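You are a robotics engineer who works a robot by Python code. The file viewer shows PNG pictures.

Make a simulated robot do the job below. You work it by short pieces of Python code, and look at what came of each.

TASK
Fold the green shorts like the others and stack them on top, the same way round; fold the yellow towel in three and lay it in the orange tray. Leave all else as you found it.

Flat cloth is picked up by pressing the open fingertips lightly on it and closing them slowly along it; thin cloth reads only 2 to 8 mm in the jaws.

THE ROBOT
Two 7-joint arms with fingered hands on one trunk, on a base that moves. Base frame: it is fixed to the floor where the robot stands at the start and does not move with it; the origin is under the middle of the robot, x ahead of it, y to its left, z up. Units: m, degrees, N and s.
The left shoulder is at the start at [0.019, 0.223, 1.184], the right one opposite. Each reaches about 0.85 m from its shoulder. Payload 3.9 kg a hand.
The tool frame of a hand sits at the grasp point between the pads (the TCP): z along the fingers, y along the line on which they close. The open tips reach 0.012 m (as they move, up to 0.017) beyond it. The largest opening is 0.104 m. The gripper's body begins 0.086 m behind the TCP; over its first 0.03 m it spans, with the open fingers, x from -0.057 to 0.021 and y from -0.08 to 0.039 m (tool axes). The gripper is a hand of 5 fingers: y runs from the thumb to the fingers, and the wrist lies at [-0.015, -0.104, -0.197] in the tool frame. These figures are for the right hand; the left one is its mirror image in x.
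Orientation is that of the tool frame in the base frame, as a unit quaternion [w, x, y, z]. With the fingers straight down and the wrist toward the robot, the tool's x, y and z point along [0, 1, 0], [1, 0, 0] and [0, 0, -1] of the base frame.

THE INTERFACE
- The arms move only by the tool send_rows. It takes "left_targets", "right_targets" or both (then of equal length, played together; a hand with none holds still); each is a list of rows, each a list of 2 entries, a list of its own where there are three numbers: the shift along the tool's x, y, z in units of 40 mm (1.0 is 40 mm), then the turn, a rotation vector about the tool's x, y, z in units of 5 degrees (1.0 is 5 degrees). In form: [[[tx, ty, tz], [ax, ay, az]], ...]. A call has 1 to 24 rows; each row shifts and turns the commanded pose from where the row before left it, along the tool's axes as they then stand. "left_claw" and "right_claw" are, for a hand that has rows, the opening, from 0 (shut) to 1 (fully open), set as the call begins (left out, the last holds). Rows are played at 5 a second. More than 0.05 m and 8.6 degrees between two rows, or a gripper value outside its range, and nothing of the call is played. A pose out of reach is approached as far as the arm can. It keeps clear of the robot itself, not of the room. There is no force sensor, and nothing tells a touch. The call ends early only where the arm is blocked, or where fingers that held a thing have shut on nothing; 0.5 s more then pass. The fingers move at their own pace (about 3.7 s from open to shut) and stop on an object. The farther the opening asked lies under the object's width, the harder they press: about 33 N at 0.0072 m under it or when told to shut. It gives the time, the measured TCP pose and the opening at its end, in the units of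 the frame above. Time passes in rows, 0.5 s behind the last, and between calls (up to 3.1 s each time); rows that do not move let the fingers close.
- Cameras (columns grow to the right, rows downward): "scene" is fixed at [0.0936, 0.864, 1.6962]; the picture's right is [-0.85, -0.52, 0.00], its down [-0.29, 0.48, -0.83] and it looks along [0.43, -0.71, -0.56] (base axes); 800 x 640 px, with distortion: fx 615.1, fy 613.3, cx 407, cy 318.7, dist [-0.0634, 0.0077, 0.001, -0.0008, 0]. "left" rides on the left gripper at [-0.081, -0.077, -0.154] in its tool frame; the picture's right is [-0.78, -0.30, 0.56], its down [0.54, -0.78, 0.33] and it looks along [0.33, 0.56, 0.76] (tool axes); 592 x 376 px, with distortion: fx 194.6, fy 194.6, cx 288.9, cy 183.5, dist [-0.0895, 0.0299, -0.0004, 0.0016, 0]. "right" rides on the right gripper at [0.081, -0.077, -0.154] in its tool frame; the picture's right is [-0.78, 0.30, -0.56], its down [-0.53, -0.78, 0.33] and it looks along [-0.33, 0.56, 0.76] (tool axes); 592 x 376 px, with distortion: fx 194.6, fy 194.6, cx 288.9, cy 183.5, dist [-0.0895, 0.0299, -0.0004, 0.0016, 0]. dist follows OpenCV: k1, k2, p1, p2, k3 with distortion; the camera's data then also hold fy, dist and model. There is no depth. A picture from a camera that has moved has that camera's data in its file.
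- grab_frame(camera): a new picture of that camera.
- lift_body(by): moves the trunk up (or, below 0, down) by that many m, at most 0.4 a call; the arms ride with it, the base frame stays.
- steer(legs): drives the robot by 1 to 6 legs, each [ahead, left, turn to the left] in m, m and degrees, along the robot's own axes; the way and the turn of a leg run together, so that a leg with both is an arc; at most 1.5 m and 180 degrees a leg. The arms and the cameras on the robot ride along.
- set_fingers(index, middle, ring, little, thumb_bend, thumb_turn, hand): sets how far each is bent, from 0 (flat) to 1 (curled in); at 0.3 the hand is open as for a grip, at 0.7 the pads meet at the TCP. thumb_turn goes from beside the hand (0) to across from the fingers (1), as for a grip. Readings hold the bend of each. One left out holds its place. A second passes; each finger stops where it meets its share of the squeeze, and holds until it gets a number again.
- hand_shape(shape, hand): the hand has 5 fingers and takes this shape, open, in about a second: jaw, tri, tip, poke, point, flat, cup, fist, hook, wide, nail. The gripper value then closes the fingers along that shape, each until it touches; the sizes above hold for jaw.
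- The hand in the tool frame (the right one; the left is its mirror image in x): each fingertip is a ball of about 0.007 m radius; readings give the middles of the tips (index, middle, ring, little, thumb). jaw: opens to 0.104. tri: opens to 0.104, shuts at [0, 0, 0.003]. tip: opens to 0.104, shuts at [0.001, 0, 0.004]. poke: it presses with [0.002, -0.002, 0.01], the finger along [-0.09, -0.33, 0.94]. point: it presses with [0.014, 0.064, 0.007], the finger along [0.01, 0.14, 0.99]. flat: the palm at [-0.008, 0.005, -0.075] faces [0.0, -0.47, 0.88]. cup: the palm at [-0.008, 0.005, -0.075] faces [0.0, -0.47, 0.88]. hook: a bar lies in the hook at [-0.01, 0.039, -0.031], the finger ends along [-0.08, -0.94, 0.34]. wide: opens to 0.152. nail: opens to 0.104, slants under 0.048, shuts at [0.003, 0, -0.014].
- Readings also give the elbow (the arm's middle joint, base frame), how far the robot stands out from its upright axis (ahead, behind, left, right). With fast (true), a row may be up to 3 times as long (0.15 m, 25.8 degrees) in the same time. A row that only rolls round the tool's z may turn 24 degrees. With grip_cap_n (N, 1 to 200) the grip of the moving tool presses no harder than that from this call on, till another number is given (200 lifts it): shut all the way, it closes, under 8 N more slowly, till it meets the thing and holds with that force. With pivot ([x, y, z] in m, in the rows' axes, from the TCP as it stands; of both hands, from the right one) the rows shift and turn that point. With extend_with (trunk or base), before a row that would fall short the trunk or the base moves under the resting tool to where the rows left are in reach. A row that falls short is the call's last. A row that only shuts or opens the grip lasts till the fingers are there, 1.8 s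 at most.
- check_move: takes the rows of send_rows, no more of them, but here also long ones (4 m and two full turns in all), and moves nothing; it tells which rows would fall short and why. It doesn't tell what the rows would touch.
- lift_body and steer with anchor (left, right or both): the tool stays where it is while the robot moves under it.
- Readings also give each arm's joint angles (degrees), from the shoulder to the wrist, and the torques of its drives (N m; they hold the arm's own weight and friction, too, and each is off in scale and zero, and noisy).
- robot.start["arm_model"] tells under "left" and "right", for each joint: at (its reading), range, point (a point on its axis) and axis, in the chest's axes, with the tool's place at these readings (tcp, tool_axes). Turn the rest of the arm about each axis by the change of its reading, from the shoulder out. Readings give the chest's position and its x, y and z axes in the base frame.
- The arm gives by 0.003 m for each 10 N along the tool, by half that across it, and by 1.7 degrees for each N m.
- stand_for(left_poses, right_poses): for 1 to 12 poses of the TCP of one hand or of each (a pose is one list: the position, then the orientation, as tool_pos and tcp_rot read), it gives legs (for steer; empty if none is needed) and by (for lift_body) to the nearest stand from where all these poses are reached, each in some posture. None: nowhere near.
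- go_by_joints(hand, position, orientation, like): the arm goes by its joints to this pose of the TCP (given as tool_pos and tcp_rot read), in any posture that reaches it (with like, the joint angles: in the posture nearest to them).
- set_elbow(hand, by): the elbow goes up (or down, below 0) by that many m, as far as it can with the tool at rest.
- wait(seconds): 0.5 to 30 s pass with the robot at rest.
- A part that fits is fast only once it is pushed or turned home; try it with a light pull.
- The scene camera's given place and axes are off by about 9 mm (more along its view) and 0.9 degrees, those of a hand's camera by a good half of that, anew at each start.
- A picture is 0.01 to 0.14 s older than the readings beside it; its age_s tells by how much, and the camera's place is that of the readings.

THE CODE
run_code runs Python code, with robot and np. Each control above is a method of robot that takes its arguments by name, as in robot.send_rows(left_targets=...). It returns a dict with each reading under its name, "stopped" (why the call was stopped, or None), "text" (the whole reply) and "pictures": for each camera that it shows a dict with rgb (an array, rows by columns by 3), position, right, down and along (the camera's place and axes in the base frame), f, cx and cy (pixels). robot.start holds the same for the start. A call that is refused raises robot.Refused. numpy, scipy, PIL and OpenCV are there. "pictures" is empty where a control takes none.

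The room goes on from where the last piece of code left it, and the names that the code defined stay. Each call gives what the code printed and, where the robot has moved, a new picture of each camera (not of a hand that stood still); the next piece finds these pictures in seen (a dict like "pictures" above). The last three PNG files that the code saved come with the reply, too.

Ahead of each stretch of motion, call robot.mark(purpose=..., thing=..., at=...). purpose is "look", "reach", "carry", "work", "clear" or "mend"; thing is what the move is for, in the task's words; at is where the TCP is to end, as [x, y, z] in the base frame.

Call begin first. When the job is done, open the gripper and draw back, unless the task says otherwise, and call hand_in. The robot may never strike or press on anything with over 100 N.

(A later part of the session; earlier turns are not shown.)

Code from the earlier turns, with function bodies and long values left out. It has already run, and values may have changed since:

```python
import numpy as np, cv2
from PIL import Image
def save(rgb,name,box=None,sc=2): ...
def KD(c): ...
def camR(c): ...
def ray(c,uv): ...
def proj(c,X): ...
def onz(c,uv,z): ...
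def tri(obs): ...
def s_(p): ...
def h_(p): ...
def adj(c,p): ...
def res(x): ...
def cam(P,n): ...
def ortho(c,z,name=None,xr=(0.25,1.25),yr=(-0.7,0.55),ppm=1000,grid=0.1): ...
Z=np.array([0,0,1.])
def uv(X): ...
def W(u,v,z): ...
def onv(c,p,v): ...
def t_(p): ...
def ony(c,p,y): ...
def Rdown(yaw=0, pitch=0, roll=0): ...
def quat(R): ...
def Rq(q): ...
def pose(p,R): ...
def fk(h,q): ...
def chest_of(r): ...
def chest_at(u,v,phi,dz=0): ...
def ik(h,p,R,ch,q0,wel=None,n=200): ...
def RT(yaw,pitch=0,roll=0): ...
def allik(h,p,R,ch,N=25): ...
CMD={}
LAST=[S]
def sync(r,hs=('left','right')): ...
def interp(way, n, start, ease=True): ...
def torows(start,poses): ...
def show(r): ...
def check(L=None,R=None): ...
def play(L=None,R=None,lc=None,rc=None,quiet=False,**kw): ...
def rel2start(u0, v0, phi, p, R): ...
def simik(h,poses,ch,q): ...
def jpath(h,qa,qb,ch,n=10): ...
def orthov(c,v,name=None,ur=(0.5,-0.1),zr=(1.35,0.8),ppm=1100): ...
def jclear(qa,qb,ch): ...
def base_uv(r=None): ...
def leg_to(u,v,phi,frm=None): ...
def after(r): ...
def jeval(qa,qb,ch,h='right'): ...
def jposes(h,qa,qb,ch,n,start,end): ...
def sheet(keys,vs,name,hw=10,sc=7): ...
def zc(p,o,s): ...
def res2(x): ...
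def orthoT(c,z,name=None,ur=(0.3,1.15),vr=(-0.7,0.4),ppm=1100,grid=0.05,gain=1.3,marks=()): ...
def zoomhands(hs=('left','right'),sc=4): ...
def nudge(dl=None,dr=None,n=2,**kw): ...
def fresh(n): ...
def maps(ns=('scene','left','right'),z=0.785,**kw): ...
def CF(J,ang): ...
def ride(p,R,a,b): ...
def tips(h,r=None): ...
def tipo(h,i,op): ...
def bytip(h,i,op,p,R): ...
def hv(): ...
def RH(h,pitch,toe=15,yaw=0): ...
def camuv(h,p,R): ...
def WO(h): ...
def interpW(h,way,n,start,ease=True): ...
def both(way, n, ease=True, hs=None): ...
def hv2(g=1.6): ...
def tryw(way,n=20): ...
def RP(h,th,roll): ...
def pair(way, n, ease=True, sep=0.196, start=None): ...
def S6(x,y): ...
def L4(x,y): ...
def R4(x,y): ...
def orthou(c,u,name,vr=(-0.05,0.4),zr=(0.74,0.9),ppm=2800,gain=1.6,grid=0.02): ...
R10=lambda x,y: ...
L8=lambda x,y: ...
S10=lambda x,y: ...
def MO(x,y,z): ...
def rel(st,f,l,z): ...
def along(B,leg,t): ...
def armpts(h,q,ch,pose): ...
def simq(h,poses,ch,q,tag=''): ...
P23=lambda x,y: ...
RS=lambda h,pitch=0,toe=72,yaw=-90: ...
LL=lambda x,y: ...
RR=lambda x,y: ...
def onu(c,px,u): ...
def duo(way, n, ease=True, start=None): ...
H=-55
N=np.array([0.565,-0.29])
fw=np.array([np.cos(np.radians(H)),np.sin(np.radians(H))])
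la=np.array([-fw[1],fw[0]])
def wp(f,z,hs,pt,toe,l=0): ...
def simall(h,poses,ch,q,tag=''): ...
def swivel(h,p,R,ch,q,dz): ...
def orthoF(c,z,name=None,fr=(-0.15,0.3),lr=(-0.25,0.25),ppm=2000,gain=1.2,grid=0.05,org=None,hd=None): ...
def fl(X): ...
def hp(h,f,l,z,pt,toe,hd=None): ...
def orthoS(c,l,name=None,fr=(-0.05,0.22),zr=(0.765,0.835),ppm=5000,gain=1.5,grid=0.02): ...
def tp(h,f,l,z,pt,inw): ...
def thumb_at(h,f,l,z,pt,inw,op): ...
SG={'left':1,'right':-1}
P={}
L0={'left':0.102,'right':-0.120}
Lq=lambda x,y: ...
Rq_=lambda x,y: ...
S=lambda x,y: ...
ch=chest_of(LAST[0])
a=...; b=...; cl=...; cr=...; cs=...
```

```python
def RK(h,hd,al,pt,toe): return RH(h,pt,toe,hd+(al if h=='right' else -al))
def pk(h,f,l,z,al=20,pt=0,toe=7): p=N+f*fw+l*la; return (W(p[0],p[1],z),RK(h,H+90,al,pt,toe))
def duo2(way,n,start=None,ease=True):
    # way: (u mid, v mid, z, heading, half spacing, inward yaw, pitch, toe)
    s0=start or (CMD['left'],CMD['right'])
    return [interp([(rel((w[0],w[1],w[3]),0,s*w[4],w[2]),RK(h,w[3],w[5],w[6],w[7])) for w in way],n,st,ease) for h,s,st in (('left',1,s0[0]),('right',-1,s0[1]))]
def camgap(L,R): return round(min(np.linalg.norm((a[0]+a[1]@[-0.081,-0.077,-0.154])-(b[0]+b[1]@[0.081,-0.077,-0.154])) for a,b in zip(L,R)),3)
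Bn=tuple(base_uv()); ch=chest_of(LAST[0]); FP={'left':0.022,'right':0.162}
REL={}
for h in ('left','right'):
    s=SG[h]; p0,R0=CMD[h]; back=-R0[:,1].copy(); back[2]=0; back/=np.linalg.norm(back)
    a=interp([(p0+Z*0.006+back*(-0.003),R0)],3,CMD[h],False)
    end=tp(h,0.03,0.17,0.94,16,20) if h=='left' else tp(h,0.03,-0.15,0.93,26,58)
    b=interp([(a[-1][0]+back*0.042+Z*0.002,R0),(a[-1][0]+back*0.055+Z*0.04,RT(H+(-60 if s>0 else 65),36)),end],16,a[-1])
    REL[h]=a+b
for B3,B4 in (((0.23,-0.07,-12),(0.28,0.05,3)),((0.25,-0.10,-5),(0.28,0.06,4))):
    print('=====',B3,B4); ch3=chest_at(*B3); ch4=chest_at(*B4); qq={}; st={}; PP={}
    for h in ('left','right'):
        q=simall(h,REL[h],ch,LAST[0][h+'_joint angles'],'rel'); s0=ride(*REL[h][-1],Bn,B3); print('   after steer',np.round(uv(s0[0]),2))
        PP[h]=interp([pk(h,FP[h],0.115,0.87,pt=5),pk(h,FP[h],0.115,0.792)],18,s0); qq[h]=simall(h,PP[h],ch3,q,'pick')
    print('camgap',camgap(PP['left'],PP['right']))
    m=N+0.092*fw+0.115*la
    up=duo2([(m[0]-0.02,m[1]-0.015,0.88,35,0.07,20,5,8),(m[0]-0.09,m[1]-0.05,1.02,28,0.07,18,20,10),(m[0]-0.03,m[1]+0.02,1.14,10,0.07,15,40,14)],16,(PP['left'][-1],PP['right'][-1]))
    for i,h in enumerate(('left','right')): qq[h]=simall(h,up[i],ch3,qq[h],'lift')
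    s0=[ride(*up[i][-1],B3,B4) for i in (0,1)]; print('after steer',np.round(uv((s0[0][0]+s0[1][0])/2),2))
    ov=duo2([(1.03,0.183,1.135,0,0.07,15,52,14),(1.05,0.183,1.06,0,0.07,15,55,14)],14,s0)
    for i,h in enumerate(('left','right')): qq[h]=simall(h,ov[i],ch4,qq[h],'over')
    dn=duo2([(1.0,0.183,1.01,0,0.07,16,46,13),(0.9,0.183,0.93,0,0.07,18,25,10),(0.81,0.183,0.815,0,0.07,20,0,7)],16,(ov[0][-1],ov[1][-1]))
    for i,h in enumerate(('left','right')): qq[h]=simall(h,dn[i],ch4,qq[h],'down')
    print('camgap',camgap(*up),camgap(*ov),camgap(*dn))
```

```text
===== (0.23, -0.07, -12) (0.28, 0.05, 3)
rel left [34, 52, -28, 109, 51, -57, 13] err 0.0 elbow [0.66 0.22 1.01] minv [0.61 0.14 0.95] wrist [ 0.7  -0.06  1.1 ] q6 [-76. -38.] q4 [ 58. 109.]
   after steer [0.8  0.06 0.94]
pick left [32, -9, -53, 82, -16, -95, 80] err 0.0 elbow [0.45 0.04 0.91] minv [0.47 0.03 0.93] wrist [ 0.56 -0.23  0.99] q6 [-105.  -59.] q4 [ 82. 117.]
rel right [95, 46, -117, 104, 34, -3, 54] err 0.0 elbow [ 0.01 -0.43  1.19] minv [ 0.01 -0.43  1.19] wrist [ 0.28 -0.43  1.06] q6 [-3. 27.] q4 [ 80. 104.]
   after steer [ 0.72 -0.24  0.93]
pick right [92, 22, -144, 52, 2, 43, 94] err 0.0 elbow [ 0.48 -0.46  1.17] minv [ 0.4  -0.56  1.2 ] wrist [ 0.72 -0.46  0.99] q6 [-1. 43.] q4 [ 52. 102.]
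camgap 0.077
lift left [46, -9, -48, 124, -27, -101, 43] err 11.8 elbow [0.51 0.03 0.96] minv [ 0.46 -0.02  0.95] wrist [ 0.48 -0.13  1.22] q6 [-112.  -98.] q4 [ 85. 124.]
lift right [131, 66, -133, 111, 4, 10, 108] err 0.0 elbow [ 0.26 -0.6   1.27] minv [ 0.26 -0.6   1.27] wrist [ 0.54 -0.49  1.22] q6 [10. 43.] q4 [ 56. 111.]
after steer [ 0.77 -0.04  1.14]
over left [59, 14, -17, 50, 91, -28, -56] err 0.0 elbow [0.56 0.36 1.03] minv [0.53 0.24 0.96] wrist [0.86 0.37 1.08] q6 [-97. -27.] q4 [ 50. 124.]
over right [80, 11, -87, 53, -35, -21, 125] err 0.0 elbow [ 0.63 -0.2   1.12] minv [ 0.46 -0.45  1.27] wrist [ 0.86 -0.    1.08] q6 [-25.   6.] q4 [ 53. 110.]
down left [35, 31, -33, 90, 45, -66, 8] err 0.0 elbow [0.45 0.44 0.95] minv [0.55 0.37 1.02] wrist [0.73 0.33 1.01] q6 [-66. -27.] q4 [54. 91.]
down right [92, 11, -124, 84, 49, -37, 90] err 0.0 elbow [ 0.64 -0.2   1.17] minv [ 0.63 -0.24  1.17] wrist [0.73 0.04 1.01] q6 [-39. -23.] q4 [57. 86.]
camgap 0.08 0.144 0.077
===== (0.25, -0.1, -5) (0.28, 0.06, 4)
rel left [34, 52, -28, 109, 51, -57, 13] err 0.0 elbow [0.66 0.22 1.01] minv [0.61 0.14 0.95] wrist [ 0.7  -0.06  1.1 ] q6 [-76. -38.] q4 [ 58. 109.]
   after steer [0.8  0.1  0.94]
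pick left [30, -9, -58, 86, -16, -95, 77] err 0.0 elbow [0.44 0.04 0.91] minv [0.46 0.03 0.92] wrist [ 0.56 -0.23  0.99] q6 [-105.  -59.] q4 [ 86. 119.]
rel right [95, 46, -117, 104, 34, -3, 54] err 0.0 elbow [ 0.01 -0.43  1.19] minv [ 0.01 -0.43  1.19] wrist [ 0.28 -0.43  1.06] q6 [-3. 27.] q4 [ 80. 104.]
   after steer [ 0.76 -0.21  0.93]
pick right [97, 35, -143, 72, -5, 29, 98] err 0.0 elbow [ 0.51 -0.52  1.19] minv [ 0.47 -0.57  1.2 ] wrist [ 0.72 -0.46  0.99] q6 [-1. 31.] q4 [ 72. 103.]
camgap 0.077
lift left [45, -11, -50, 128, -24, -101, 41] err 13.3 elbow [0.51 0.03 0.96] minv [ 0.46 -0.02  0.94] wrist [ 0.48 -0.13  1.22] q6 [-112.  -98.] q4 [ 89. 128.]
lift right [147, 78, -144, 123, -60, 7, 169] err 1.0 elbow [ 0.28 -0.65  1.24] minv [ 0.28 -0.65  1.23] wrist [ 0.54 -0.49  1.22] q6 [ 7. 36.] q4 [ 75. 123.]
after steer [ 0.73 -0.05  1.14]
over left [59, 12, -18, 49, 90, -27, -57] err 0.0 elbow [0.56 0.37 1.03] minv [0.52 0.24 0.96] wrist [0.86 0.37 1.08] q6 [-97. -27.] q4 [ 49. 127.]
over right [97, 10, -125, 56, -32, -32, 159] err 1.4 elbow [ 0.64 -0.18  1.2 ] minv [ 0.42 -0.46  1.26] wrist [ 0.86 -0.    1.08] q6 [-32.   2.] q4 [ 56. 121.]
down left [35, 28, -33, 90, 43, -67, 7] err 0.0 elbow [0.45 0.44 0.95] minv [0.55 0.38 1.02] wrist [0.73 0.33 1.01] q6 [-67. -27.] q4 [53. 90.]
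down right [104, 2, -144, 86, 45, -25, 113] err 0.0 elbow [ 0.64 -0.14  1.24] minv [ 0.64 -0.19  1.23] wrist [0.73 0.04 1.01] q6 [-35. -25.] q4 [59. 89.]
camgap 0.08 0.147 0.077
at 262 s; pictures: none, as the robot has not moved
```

```python
def pk(h,f,l,z,al=None,pt=0,toe=7):
    p=N+f*fw+l*la; return (W(p[0],p[1],z),RK(h,H+90,(AL[h] if al is None else al),pt,toe))
for B3,B4,AL,dzr,dzl in (((0.25,-0.06,-12),(0.28,0.05,3),{'left':25,'right':15},-0.2,0.0),((0.26,-0.09,-14),(0.28,0.05,3),{'left':25,'right':15},-0.2,0.08)):
    print('=====',B3,B4); ch3=chest_at(*B3); ch4=chest_at(*B4); qq={}; st={}; PP={}
    for h in ('left','right'):
        q=simall(h,REL[h],ch,LAST[0][h+'_joint angles'],'rel'); q=swivel(h,*REL[h][-1],ch,q,dzr if h=='right' else dzl); print('  sw',np.round(q)); s0=ride(*REL[h][-1],Bn,B3)
        PP[h]=interp([pk(h,FP[h],0.115,0.87,pt=5),pk(h,FP[h],0.115,0.792)],18,s0); qq[h]=simall(h,PP[h],ch3,q,'pick')
    print('camgap',camgap(PP['left'],PP['right']))
    m=N+0.092*fw+0.115*la
    up=duo2([(m[0],m[1],0.87,30,0.07,20,8,8),(m[0]+0.02,m[1]+0.03,1.02,22,0.07,18,28,11),(m[0]+0.08,m[1]+0.12,1.14,0,0.07,15,45,14)],16,(PP['left'][-1],PP['right'][-1]))
    for i,h in enumerate(('left','right')): qq[h]=simall(h,up[i],ch3,qq[h],'lift')
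    s0=[ride(*up[i][-1],B3,B4) for i in (0,1)]; print('after steer',np.round(uv((s0[0][0]+s0[1][0])/2),2))
    ov=duo2([(1.03,0.183,1.135,0,0.07,15,52,14),(1.05,0.183,1.06,0,0.07,15,55,14)],14,s0)
    for i,h in enumerate(('left','right')): qq[h]=simall(h,ov[i],ch4,qq[h],'over')
    dn=duo2([(1.0,0.183,1.01,0,0.07,16,46,13),(0.9,0.183,0.93,0,0.07,18,25,10),(0.81,0.183,0.815,0,0.07,20,0,7)],16,(ov[0][-1],ov[1][-1]))
    for i,h in enumerate(('left','right')): qq[h]=simall(h,dn[i],ch4,qq[h],'down')
    print('camgap',camgap(*up),camgap(*ov),camgap(*dn))
```

```text
===== (0.25, -0.06, -12) (0.28, 0.05, 3)
rel left [34, 52, -28, 109, 51, -57, 13] err 0.0 elbow [0.66 0.22 1.01] minv [0.61 0.14 0.95] wrist [ 0.7  -0.06  1.1 ] q6 [-76. -38.] q4 [ 58. 109.]
  sw [ 34.  52. -28. 109.  51. -57.  13.]
pick left [31, -9, -56, 85, -15, -94, 77] err 0.0 elbow [0.47 0.06 0.91] minv [0.48 0.04 0.93] wrist [ 0.56 -0.22  0.99] q6 [-105.  -59.] q4 [ 85. 118.]
rel right [95, 46, -117, 104, 34, -3, 54] err 0.0 elbow [ 0.01 -0.43  1.19] minv [ 0.01 -0.43  1.19] wrist [ 0.28 -0.43  1.06] q6 [-3. 27.] q4 [ 80. 104.]
  sw [ 41.  39. -43. 104.  69. -44. -15.]
pick right [52, 32, -50, 63, 85, -66, -48] err 0.0 elbow [ 0.41 -0.49  1.01] minv [ 0.37 -0.52  1.01] wrist [ 0.71 -0.46  0.99] q6 [-69. -45.] q4 [ 63. 102.]
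camgap 0.077
lift left [50, 24, -38, 125, 6, -74, 51] err 0.0 elbow [0.57 0.23 1.  ] minv [0.49 0.05 0.92] wrist [0.61 0.   1.2 ] q6 [-107.  -74.] q4 [ 87. 125.]
lift right [51, 32, -30, 110, 48, -48, 21] err 0.0 elbow [ 0.41 -0.49  1.01] minv [ 0.37 -0.54  1.04] wrist [ 0.61 -0.36  1.2 ] q6 [-68. -45.] q4 [ 65. 110.]
after steer [0.83 0.07 1.14]
over left [61, 19, -28, 50, 102, -23, -58] err 0.0 elbow [0.56 0.38 1.04] minv [0.56 0.38 1.04] wrist [0.86 0.37 1.08] q6 [-70. -18.] q4 [ 50. 122.]
over right [59, -1, -32, 53, 11, -12, 23] err 0.0 elbow [ 0.6  -0.14  1.02] minv [ 0.55 -0.32  1.01] wrist [ 0.86 -0.    1.08] q6 [-47. -12.] q4 [ 53. 108.]
down left [43, 39, -48, 90, 51, -58, 16] err 0.0 elbow [0.46 0.48 0.99] minv [0.55 0.4  1.03] wrist [0.73 0.33 1.01] q6 [-58. -19.] q4 [54. 91.]
down right [37, 2, -40, 84, 15, -73, 27] err 0.0 elbow [ 0.51 -0.16  0.93] minv [ 0.54 -0.17  0.94] wrist [0.73 0.04 1.01] q6 [-73. -16.] q4 [57. 87.]
camgap 0.081 0.148 0.077
===== (0.26, -0.09, -14) (0.28, 0.05, 3)
rel left [34, 52, -28, 109, 51, -57, 13] err 0.0 elbow [0.66 0.22 1.01] minv [0.61 0.14 0.95] wrist [ 0.7  -0.06  1.1 ] q6 [-76. -38.] q4 [ 58. 109.]
  sw [ 55.  63. -59. 109.  53. -43.  27.]
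pick left [41, 4, -70, 94, 1, -100, 94] err 0.0 elbow [0.54 0.08 0.94] minv [0.56 0.06 0.96] wrist [ 0.56 -0.22  0.99] q6 [-110.  -46.] q4 [ 94. 120.]
rel right [95, 46, -117, 104, 34, -3, 54] err 0.0 elbow [ 0.01 -0.43  1.19] minv [ 0.01 -0.43  1.19] wrist [ 0.28 -0.43  1.06] q6 [-3. 27.] q4 [ 80. 104.]
  sw [ 41.  39. -43. 104.  69. -44. -15.]
pick right [52, 29, -52, 67, 83, -64, -43] err 0.0 elbow [ 0.42 -0.51  1.  ] minv [ 0.37 -0.54  1.  ] wrist [ 0.71 -0.46  0.99] q6 [-67. -45.] q4 [ 67. 102.]
camgap 0.077
lift left [50, 35, -37, 131, 10, -74, 56] err 0.0 elbow [0.59 0.24 1.01] minv [0.55 0.07 0.95] wrist [0.61 0.   1.2 ] q6 [-112.  -74.] q4 [ 97. 132.]
lift right [51, 26, -32, 112, 42, -51, 24] err 0.0 elbow [ 0.42 -0.5   1.  ] minv [ 0.38 -0.56  1.03] wrist [ 0.61 -0.36  1.2 ] q6 [-67. -47.] q4 [ 69. 112.]
after steer [0.81 0.12 1.14]
over left [61, 19, -30, 50, 105, -22, -58] err 0.0 elbow [0.56 0.39 1.04] minv [0.56 0.39 1.04] wrist [0.86 0.37 1.08] q6 [-70. -16.] q4 [ 50. 128.]
over right [59, -1, -32, 53, 11, -12, 24] err 0.0 elbow [ 0.6  -0.14  1.02] minv [ 0.56 -0.29  1.  ] wrist [ 0.86 -0.    1.08] q6 [-50. -12.] q4 [ 53. 110.]
down left [45, 40, -51, 90, 52, -56, 17] err 0.0 elbow [0.47 0.48 1.  ] minv [0.55 0.4  1.04] wrist [0.73 0.33 1.01] q6 [-56. -17.] q4 [54. 91.]
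down right [37, 2, -40, 84, 15, -73, 27] err 0.0 elbow [ 0.51 -0.16  0.93] minv [ 0.54 -0.17  0.94] wrist [0.73 0.04 1.01] q6 [-73. -15.] q4 [57. 87.]
camgap 0.081 0.148 0.077
at 262 s; pictures: none, as the robot has not moved
```

```python
for h in ('left','right'):
    s=SG[h]; p0,R0=CMD[h]; back=-R0[:,1].copy(); back[2]=0; back/=np.linalg.norm(back)
    a=interp([(p0+Z*0.006+back*(-0.002),R0)],3,CMD[h],False)
    end=tp(h,0.02,0.17,0.90,18,25) if h=='left' else tp(h,0.02,-0.16,0.885,32,54)
    b=interp([(a[-1][0]+back*0.044+Z*0.002,R0),(a[-1][0]+back*0.056+Z*0.035,RT(H+(-60 if s>0 else 63),37)),end],14,a[-1])
    REL[h]=a+b; simall(h,REL[h],ch,LAST[0][h+'_joint angles'],'rel')
if check(REL['left'],REL['right']):
    robot.mark(purpose='clear',thing='yellow towel',at=[float(x) for x in (REL['left'][-1][0]+REL['right'][-1][0])/2])
    r=play(REL['left'],REL['right'],0.24,0.24)
    cs,cl,cr=fresh('scene'),fresh('left'),fresh('right')
    orthoF(cl,0.797,'m_l.png',fr=(-0.06,0.25),lr=(-0.2,0.18),ppm=2800)
    save(np.clip(cl['rgb']*1.6,0,255),'l.png',(260,110,520,330),5); save(np.clip(cr['rgb']*1.1,0,255),'r.png',(100,110,360,330),5)
```

```text
rel left [27, 52, -27, 107, 55, -47, 3] err 0.0 elbow [0.65 0.24 1.  ] minv [0.61 0.14 0.95] wrist [ 0.7  -0.05  1.06] q6 [-76. -36.] q4 [ 58. 107.]
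rel right [64, 52, -89, 105, 29, -7, 40] err 0.0 elbow [-0.04 -0.41  1.08] minv [-0.04 -0.41  1.09] wrist [ 0.25 -0.41  1.  ] q6 [-7. 28.] q4 [ 80. 105.]
every row is in reach
t 266.2 base [0.1884, 0.0675, -45.5] chest [0.1748, 0.0808, 1.1858]
left uvz [0.7155, -0.2093, 0.9004] err mm [-0.2, -0.4, 0.4] [-0.0, 0.1, 0.1] open 0.0285 elbow [0.6574 0.2504 1.027 ] 
   q [30.9, 56.6, -34.5, 107.0, 56.1, -42.6, 7.3] tq [10.53, 8.22, 7.28, 4.07, 0.33, 0.93, -0.31]
right uvz [0.4443, -0.398, 0.8853] err mm [-1.1, 0.1, 0.3] [0.1, -0.1, -0.0] open 0.0275 elbow [-0.0413 -0.4109  1.082 ] 
   q [63.6, 51.7, -88.2, 104.8, 28.7, -7.7, 40.4] tq [14.4, 2.94, 6.39, 3.04, -0.05, 1.04, 0.0]
at 266 s; pictures: scene, right, left, m_l.png, l.png, r.png
```

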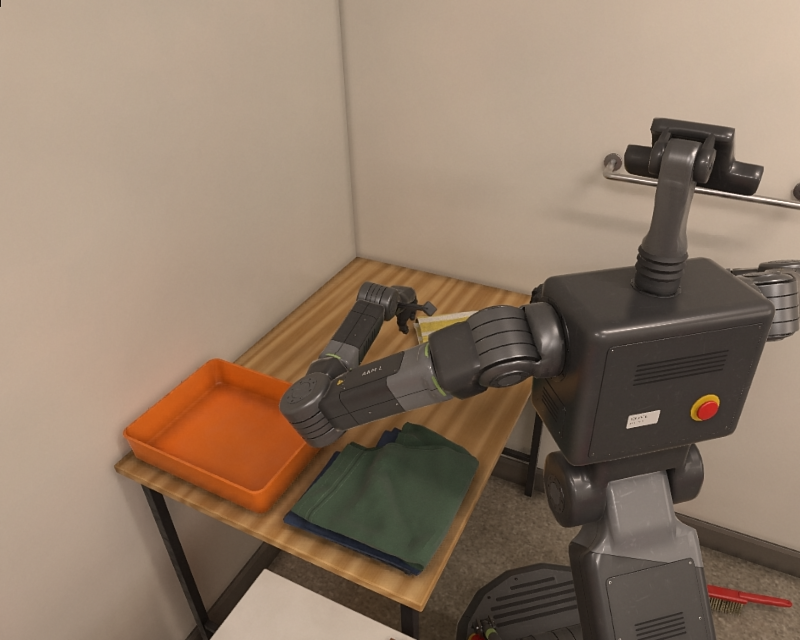

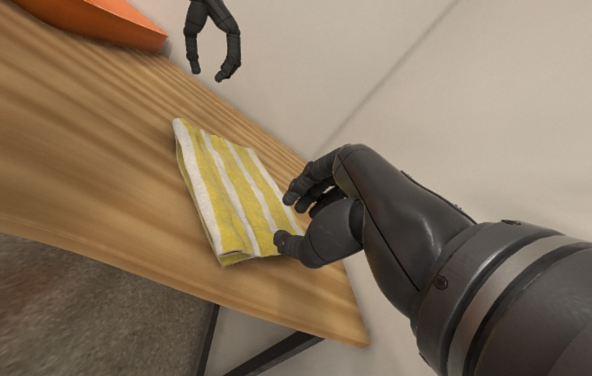

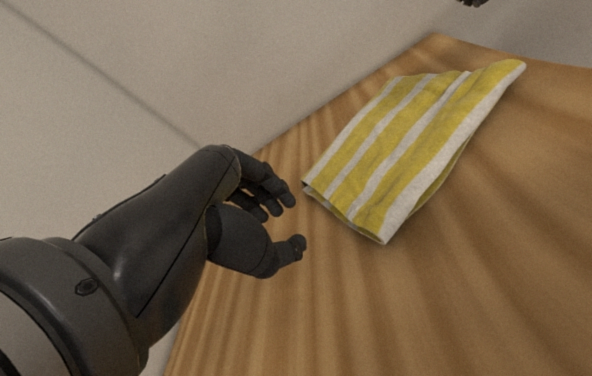

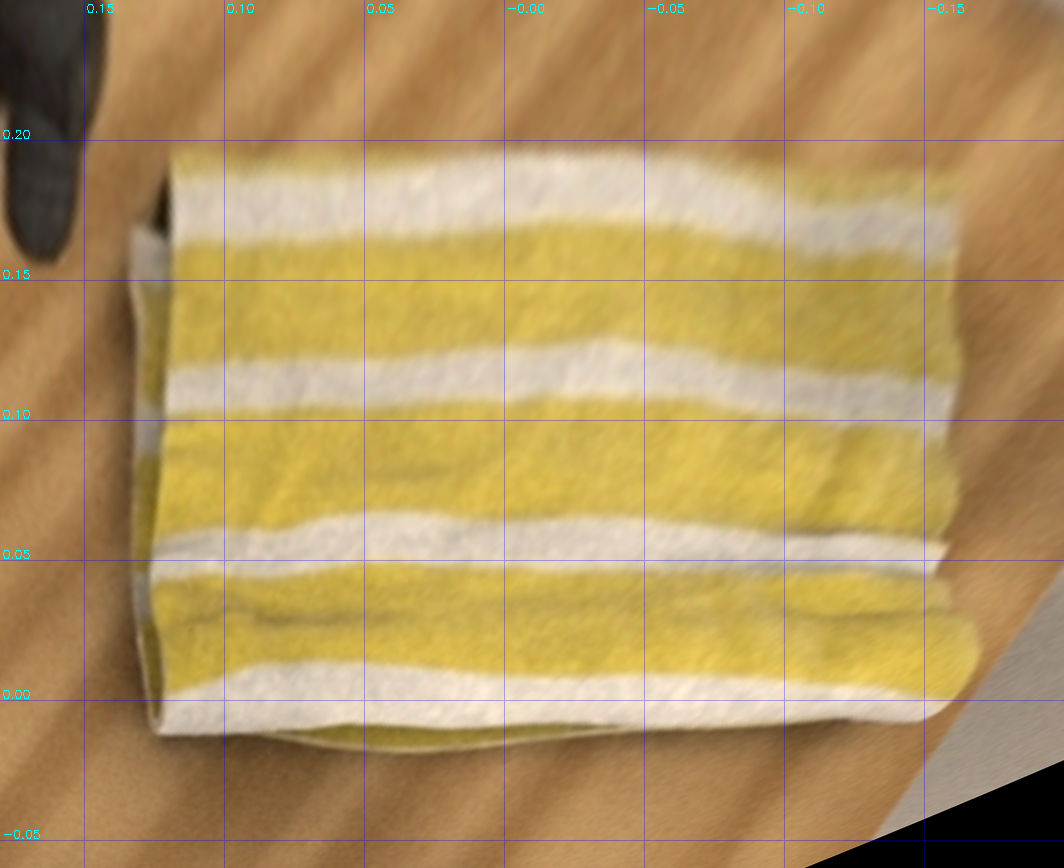

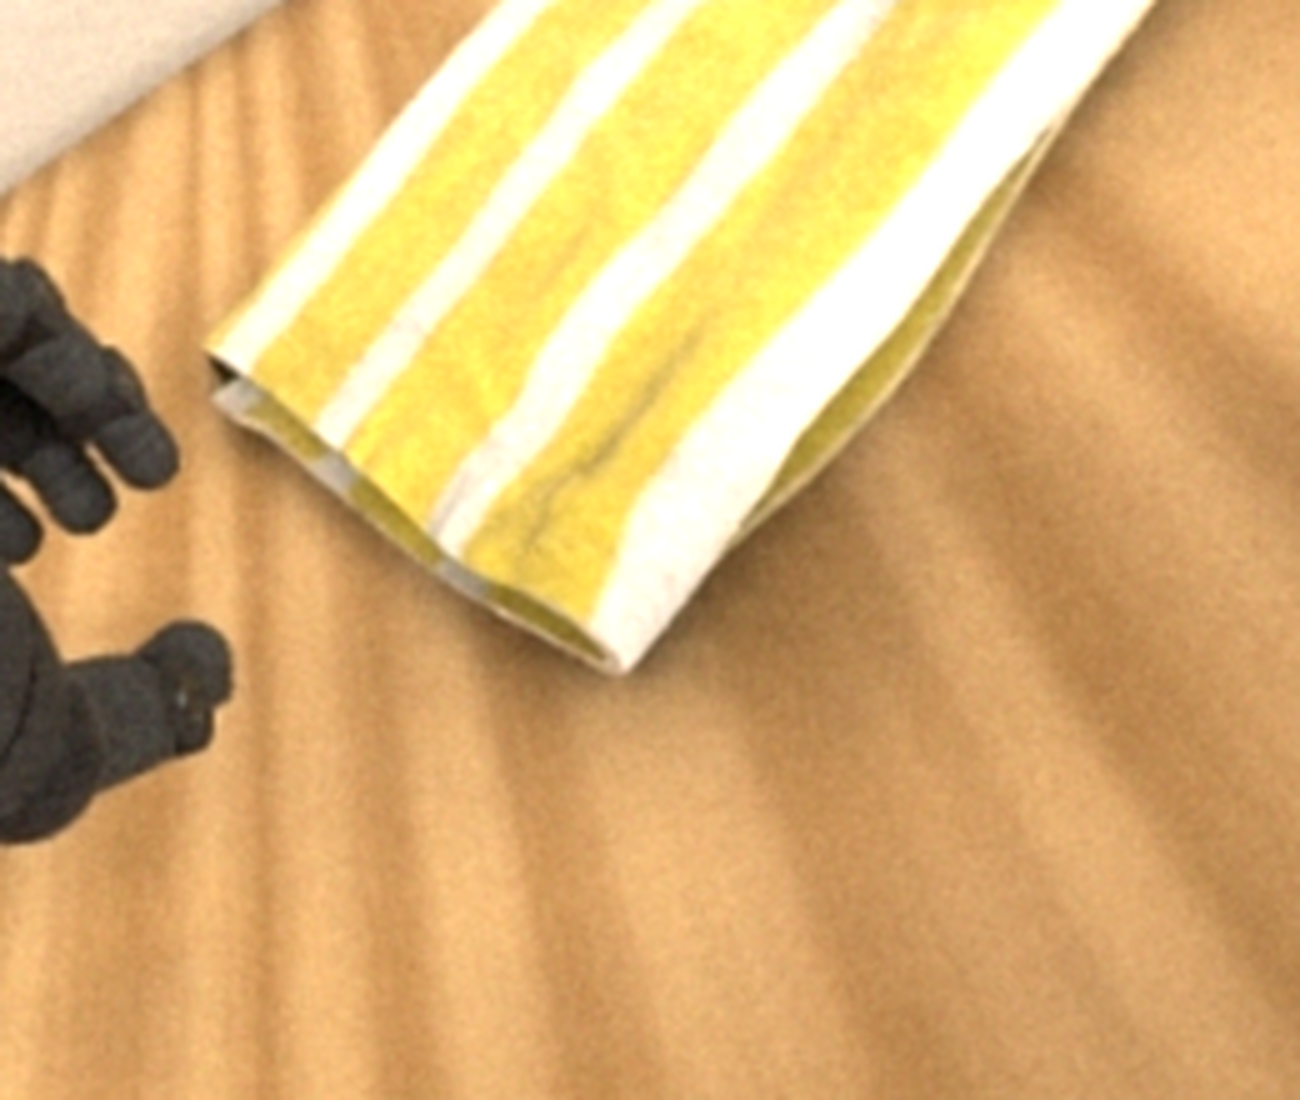

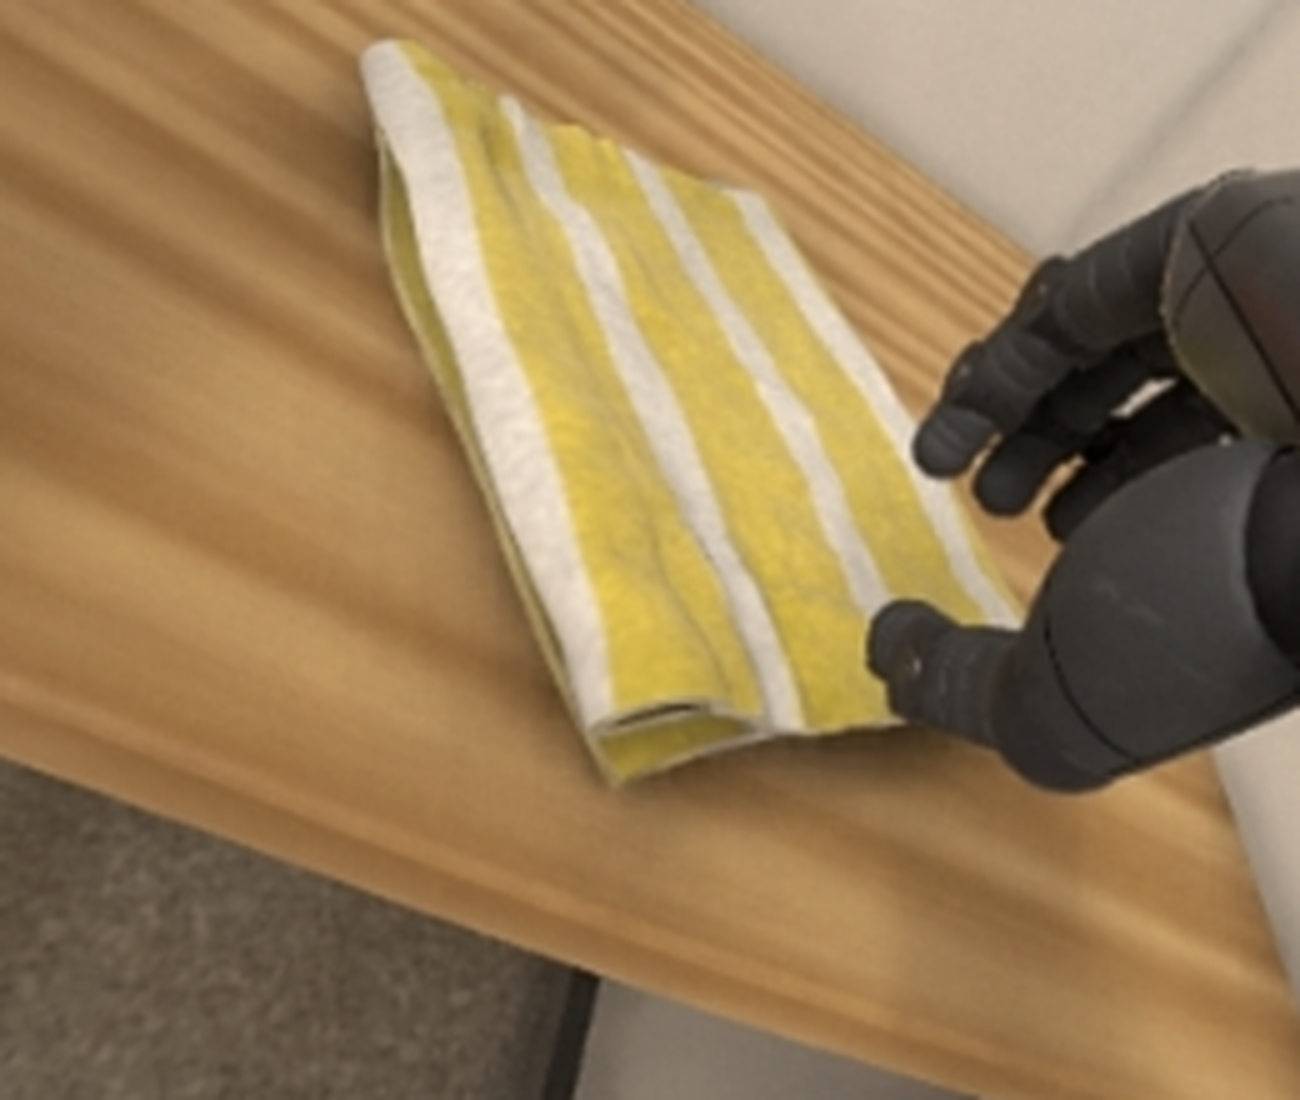

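```python
import inspect
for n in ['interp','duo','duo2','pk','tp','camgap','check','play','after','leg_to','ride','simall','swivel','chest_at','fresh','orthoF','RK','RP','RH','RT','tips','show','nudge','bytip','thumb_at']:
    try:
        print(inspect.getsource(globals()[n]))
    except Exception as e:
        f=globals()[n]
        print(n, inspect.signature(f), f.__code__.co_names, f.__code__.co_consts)
p=fresh('scene')
print(type(p))
```

```text
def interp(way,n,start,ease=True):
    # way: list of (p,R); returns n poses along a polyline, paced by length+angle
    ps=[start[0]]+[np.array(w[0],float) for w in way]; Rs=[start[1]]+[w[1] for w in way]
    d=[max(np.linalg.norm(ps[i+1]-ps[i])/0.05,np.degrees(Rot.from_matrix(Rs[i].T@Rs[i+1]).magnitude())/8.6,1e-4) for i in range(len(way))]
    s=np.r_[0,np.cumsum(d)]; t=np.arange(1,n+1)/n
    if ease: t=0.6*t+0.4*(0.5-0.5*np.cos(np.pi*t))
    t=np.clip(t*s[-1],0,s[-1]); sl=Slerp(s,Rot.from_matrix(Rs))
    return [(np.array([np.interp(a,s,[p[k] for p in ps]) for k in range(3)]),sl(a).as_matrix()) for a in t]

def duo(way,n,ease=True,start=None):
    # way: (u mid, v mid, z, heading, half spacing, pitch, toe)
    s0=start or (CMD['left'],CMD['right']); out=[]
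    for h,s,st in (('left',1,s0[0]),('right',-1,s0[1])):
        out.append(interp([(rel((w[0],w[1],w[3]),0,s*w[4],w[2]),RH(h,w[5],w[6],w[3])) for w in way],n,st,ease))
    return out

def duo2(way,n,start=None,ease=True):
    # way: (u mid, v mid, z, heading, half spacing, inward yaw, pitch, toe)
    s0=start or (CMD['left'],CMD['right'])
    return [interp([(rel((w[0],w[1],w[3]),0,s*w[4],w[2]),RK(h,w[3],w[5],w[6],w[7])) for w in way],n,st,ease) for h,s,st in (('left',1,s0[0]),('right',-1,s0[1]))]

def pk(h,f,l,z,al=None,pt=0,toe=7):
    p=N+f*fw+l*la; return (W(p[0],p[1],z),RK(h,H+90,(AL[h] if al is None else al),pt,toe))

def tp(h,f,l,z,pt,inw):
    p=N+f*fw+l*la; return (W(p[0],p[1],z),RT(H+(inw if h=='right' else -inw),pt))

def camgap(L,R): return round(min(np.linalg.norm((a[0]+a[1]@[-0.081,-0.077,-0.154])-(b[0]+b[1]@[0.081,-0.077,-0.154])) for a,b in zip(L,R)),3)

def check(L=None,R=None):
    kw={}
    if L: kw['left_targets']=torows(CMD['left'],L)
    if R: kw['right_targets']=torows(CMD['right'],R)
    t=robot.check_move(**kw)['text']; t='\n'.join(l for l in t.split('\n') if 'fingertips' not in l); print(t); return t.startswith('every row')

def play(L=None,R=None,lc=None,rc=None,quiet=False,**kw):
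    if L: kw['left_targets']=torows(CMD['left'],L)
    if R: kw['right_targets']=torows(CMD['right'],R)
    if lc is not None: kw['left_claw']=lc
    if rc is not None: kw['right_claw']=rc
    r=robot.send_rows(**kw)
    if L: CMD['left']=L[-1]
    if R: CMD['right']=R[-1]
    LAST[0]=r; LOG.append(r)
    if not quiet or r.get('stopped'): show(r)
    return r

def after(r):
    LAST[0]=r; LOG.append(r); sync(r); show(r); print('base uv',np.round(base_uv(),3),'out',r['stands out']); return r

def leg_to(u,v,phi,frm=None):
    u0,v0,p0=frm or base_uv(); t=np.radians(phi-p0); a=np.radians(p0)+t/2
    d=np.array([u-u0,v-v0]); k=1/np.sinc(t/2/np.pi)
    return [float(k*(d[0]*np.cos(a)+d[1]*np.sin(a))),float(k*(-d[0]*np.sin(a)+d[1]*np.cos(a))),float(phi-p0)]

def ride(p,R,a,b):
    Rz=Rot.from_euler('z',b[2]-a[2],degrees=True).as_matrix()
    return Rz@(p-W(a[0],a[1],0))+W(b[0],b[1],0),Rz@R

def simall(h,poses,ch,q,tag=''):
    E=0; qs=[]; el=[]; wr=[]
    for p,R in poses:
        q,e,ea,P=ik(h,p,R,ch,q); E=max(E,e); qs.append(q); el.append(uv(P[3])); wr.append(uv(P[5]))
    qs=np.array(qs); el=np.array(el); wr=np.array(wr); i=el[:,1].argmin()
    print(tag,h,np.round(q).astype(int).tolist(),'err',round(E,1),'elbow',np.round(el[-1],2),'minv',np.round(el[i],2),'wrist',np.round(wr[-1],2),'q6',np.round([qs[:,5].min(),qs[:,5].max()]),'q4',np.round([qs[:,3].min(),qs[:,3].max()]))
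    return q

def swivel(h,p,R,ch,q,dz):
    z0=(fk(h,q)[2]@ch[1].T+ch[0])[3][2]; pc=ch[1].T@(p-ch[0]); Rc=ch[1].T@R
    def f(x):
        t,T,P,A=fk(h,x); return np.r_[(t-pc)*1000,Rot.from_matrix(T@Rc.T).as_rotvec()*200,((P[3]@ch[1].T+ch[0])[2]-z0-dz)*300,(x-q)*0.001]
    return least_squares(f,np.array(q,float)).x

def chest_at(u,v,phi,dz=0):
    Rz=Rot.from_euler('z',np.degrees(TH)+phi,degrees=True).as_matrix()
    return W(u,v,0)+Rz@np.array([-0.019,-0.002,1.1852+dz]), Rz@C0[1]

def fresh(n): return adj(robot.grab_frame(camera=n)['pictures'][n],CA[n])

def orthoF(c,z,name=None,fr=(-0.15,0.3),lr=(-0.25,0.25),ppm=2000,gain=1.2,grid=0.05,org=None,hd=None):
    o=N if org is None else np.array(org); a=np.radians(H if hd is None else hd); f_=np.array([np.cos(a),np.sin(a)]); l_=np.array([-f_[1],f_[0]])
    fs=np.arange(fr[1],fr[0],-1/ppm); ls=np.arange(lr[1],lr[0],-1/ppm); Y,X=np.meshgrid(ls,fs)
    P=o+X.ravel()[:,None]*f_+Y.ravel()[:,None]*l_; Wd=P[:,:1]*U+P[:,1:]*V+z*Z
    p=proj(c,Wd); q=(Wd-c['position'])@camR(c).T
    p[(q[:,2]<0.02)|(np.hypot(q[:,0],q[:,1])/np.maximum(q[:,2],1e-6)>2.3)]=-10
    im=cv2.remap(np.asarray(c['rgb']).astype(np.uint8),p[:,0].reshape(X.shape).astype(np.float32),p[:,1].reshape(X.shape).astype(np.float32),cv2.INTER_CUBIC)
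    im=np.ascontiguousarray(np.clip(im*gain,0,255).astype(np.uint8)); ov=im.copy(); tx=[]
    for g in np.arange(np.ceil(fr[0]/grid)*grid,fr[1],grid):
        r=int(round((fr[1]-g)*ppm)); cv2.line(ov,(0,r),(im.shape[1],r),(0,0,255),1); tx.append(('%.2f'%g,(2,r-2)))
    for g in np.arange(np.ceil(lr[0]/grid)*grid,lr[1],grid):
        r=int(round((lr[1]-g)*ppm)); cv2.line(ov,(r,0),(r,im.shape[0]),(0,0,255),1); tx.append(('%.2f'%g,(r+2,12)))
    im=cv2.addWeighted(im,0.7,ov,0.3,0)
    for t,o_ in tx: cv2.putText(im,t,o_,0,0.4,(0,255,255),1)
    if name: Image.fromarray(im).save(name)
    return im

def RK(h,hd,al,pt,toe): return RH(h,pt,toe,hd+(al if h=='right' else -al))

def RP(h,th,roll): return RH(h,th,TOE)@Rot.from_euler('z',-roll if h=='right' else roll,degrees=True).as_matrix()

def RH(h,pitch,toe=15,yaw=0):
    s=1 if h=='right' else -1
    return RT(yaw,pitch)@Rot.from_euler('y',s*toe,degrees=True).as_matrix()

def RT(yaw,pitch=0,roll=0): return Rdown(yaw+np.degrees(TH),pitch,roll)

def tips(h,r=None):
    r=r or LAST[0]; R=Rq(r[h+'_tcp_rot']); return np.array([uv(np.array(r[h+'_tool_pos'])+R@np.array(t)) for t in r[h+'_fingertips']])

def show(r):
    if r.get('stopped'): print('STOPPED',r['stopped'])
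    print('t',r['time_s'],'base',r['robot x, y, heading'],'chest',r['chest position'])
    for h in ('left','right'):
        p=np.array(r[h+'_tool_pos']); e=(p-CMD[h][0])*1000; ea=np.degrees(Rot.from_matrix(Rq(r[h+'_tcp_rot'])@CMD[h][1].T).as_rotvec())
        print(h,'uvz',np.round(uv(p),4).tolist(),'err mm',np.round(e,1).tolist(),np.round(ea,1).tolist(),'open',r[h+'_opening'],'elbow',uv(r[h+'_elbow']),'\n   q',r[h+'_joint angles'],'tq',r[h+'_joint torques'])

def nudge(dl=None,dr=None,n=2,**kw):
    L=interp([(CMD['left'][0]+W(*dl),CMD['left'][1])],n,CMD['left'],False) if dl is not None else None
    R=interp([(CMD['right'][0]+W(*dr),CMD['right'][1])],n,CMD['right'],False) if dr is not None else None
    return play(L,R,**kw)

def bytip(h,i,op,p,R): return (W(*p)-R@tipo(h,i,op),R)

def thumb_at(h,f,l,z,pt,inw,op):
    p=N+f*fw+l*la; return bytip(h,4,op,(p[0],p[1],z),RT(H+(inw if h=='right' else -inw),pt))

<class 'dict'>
at 266 s; pictures: none, as the robot has not moved
```

```python
s=fresh('scene'); save(s['rgb'],'s.png',(0,0,800,640),1.5)
orthoF(s,0.795,'sf.png',fr=(-0.1,0.3),lr=(-0.25,0.25),ppm=1800)
orthoT(s,0.79,'st.png',(0.35,1.15),(-0.65,0.4),900) 
show(LAST[0]); print(base_uv())
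```

```text
t 266.2 base [0.1884, 0.0675, -45.5] chest [0.1748, 0.0808, 1.1858]
left uvz [0.7155, -0.2093, 0.9004] err mm [-0.2, -0.4, 0.4] [-0.0, 0.1, 0.1] open 0.0285 elbow [0.6574 0.2504 1.027 ] 
   q [30.9, 56.6, -34.5, 107.0, 56.1, -42.6, 7.3] tq [10.53, 8.22, 7.28, 4.07, 0.33, 0.93, -0.31]
right uvz [0.4443, -0.398, 0.8853] err mm [-1.1, 0.1, 0.3] [0.1, -0.1, -0.0] open 0.0275 elbow [-0.0413 -0.4109  1.082 ] 
   q [63.6, 51.7, -88.2, 104.8, 28.7, -7.7, 40.4] tq [14.4, 2.94, 6.39, 3.04, -0.05, 1.04, 0.0]
(np.float64(0.19466931000640142), np.float64(0.046418420283671706), np.float64(-51.8))
at 266 s; pictures: s.png, sf.png, st.png
```

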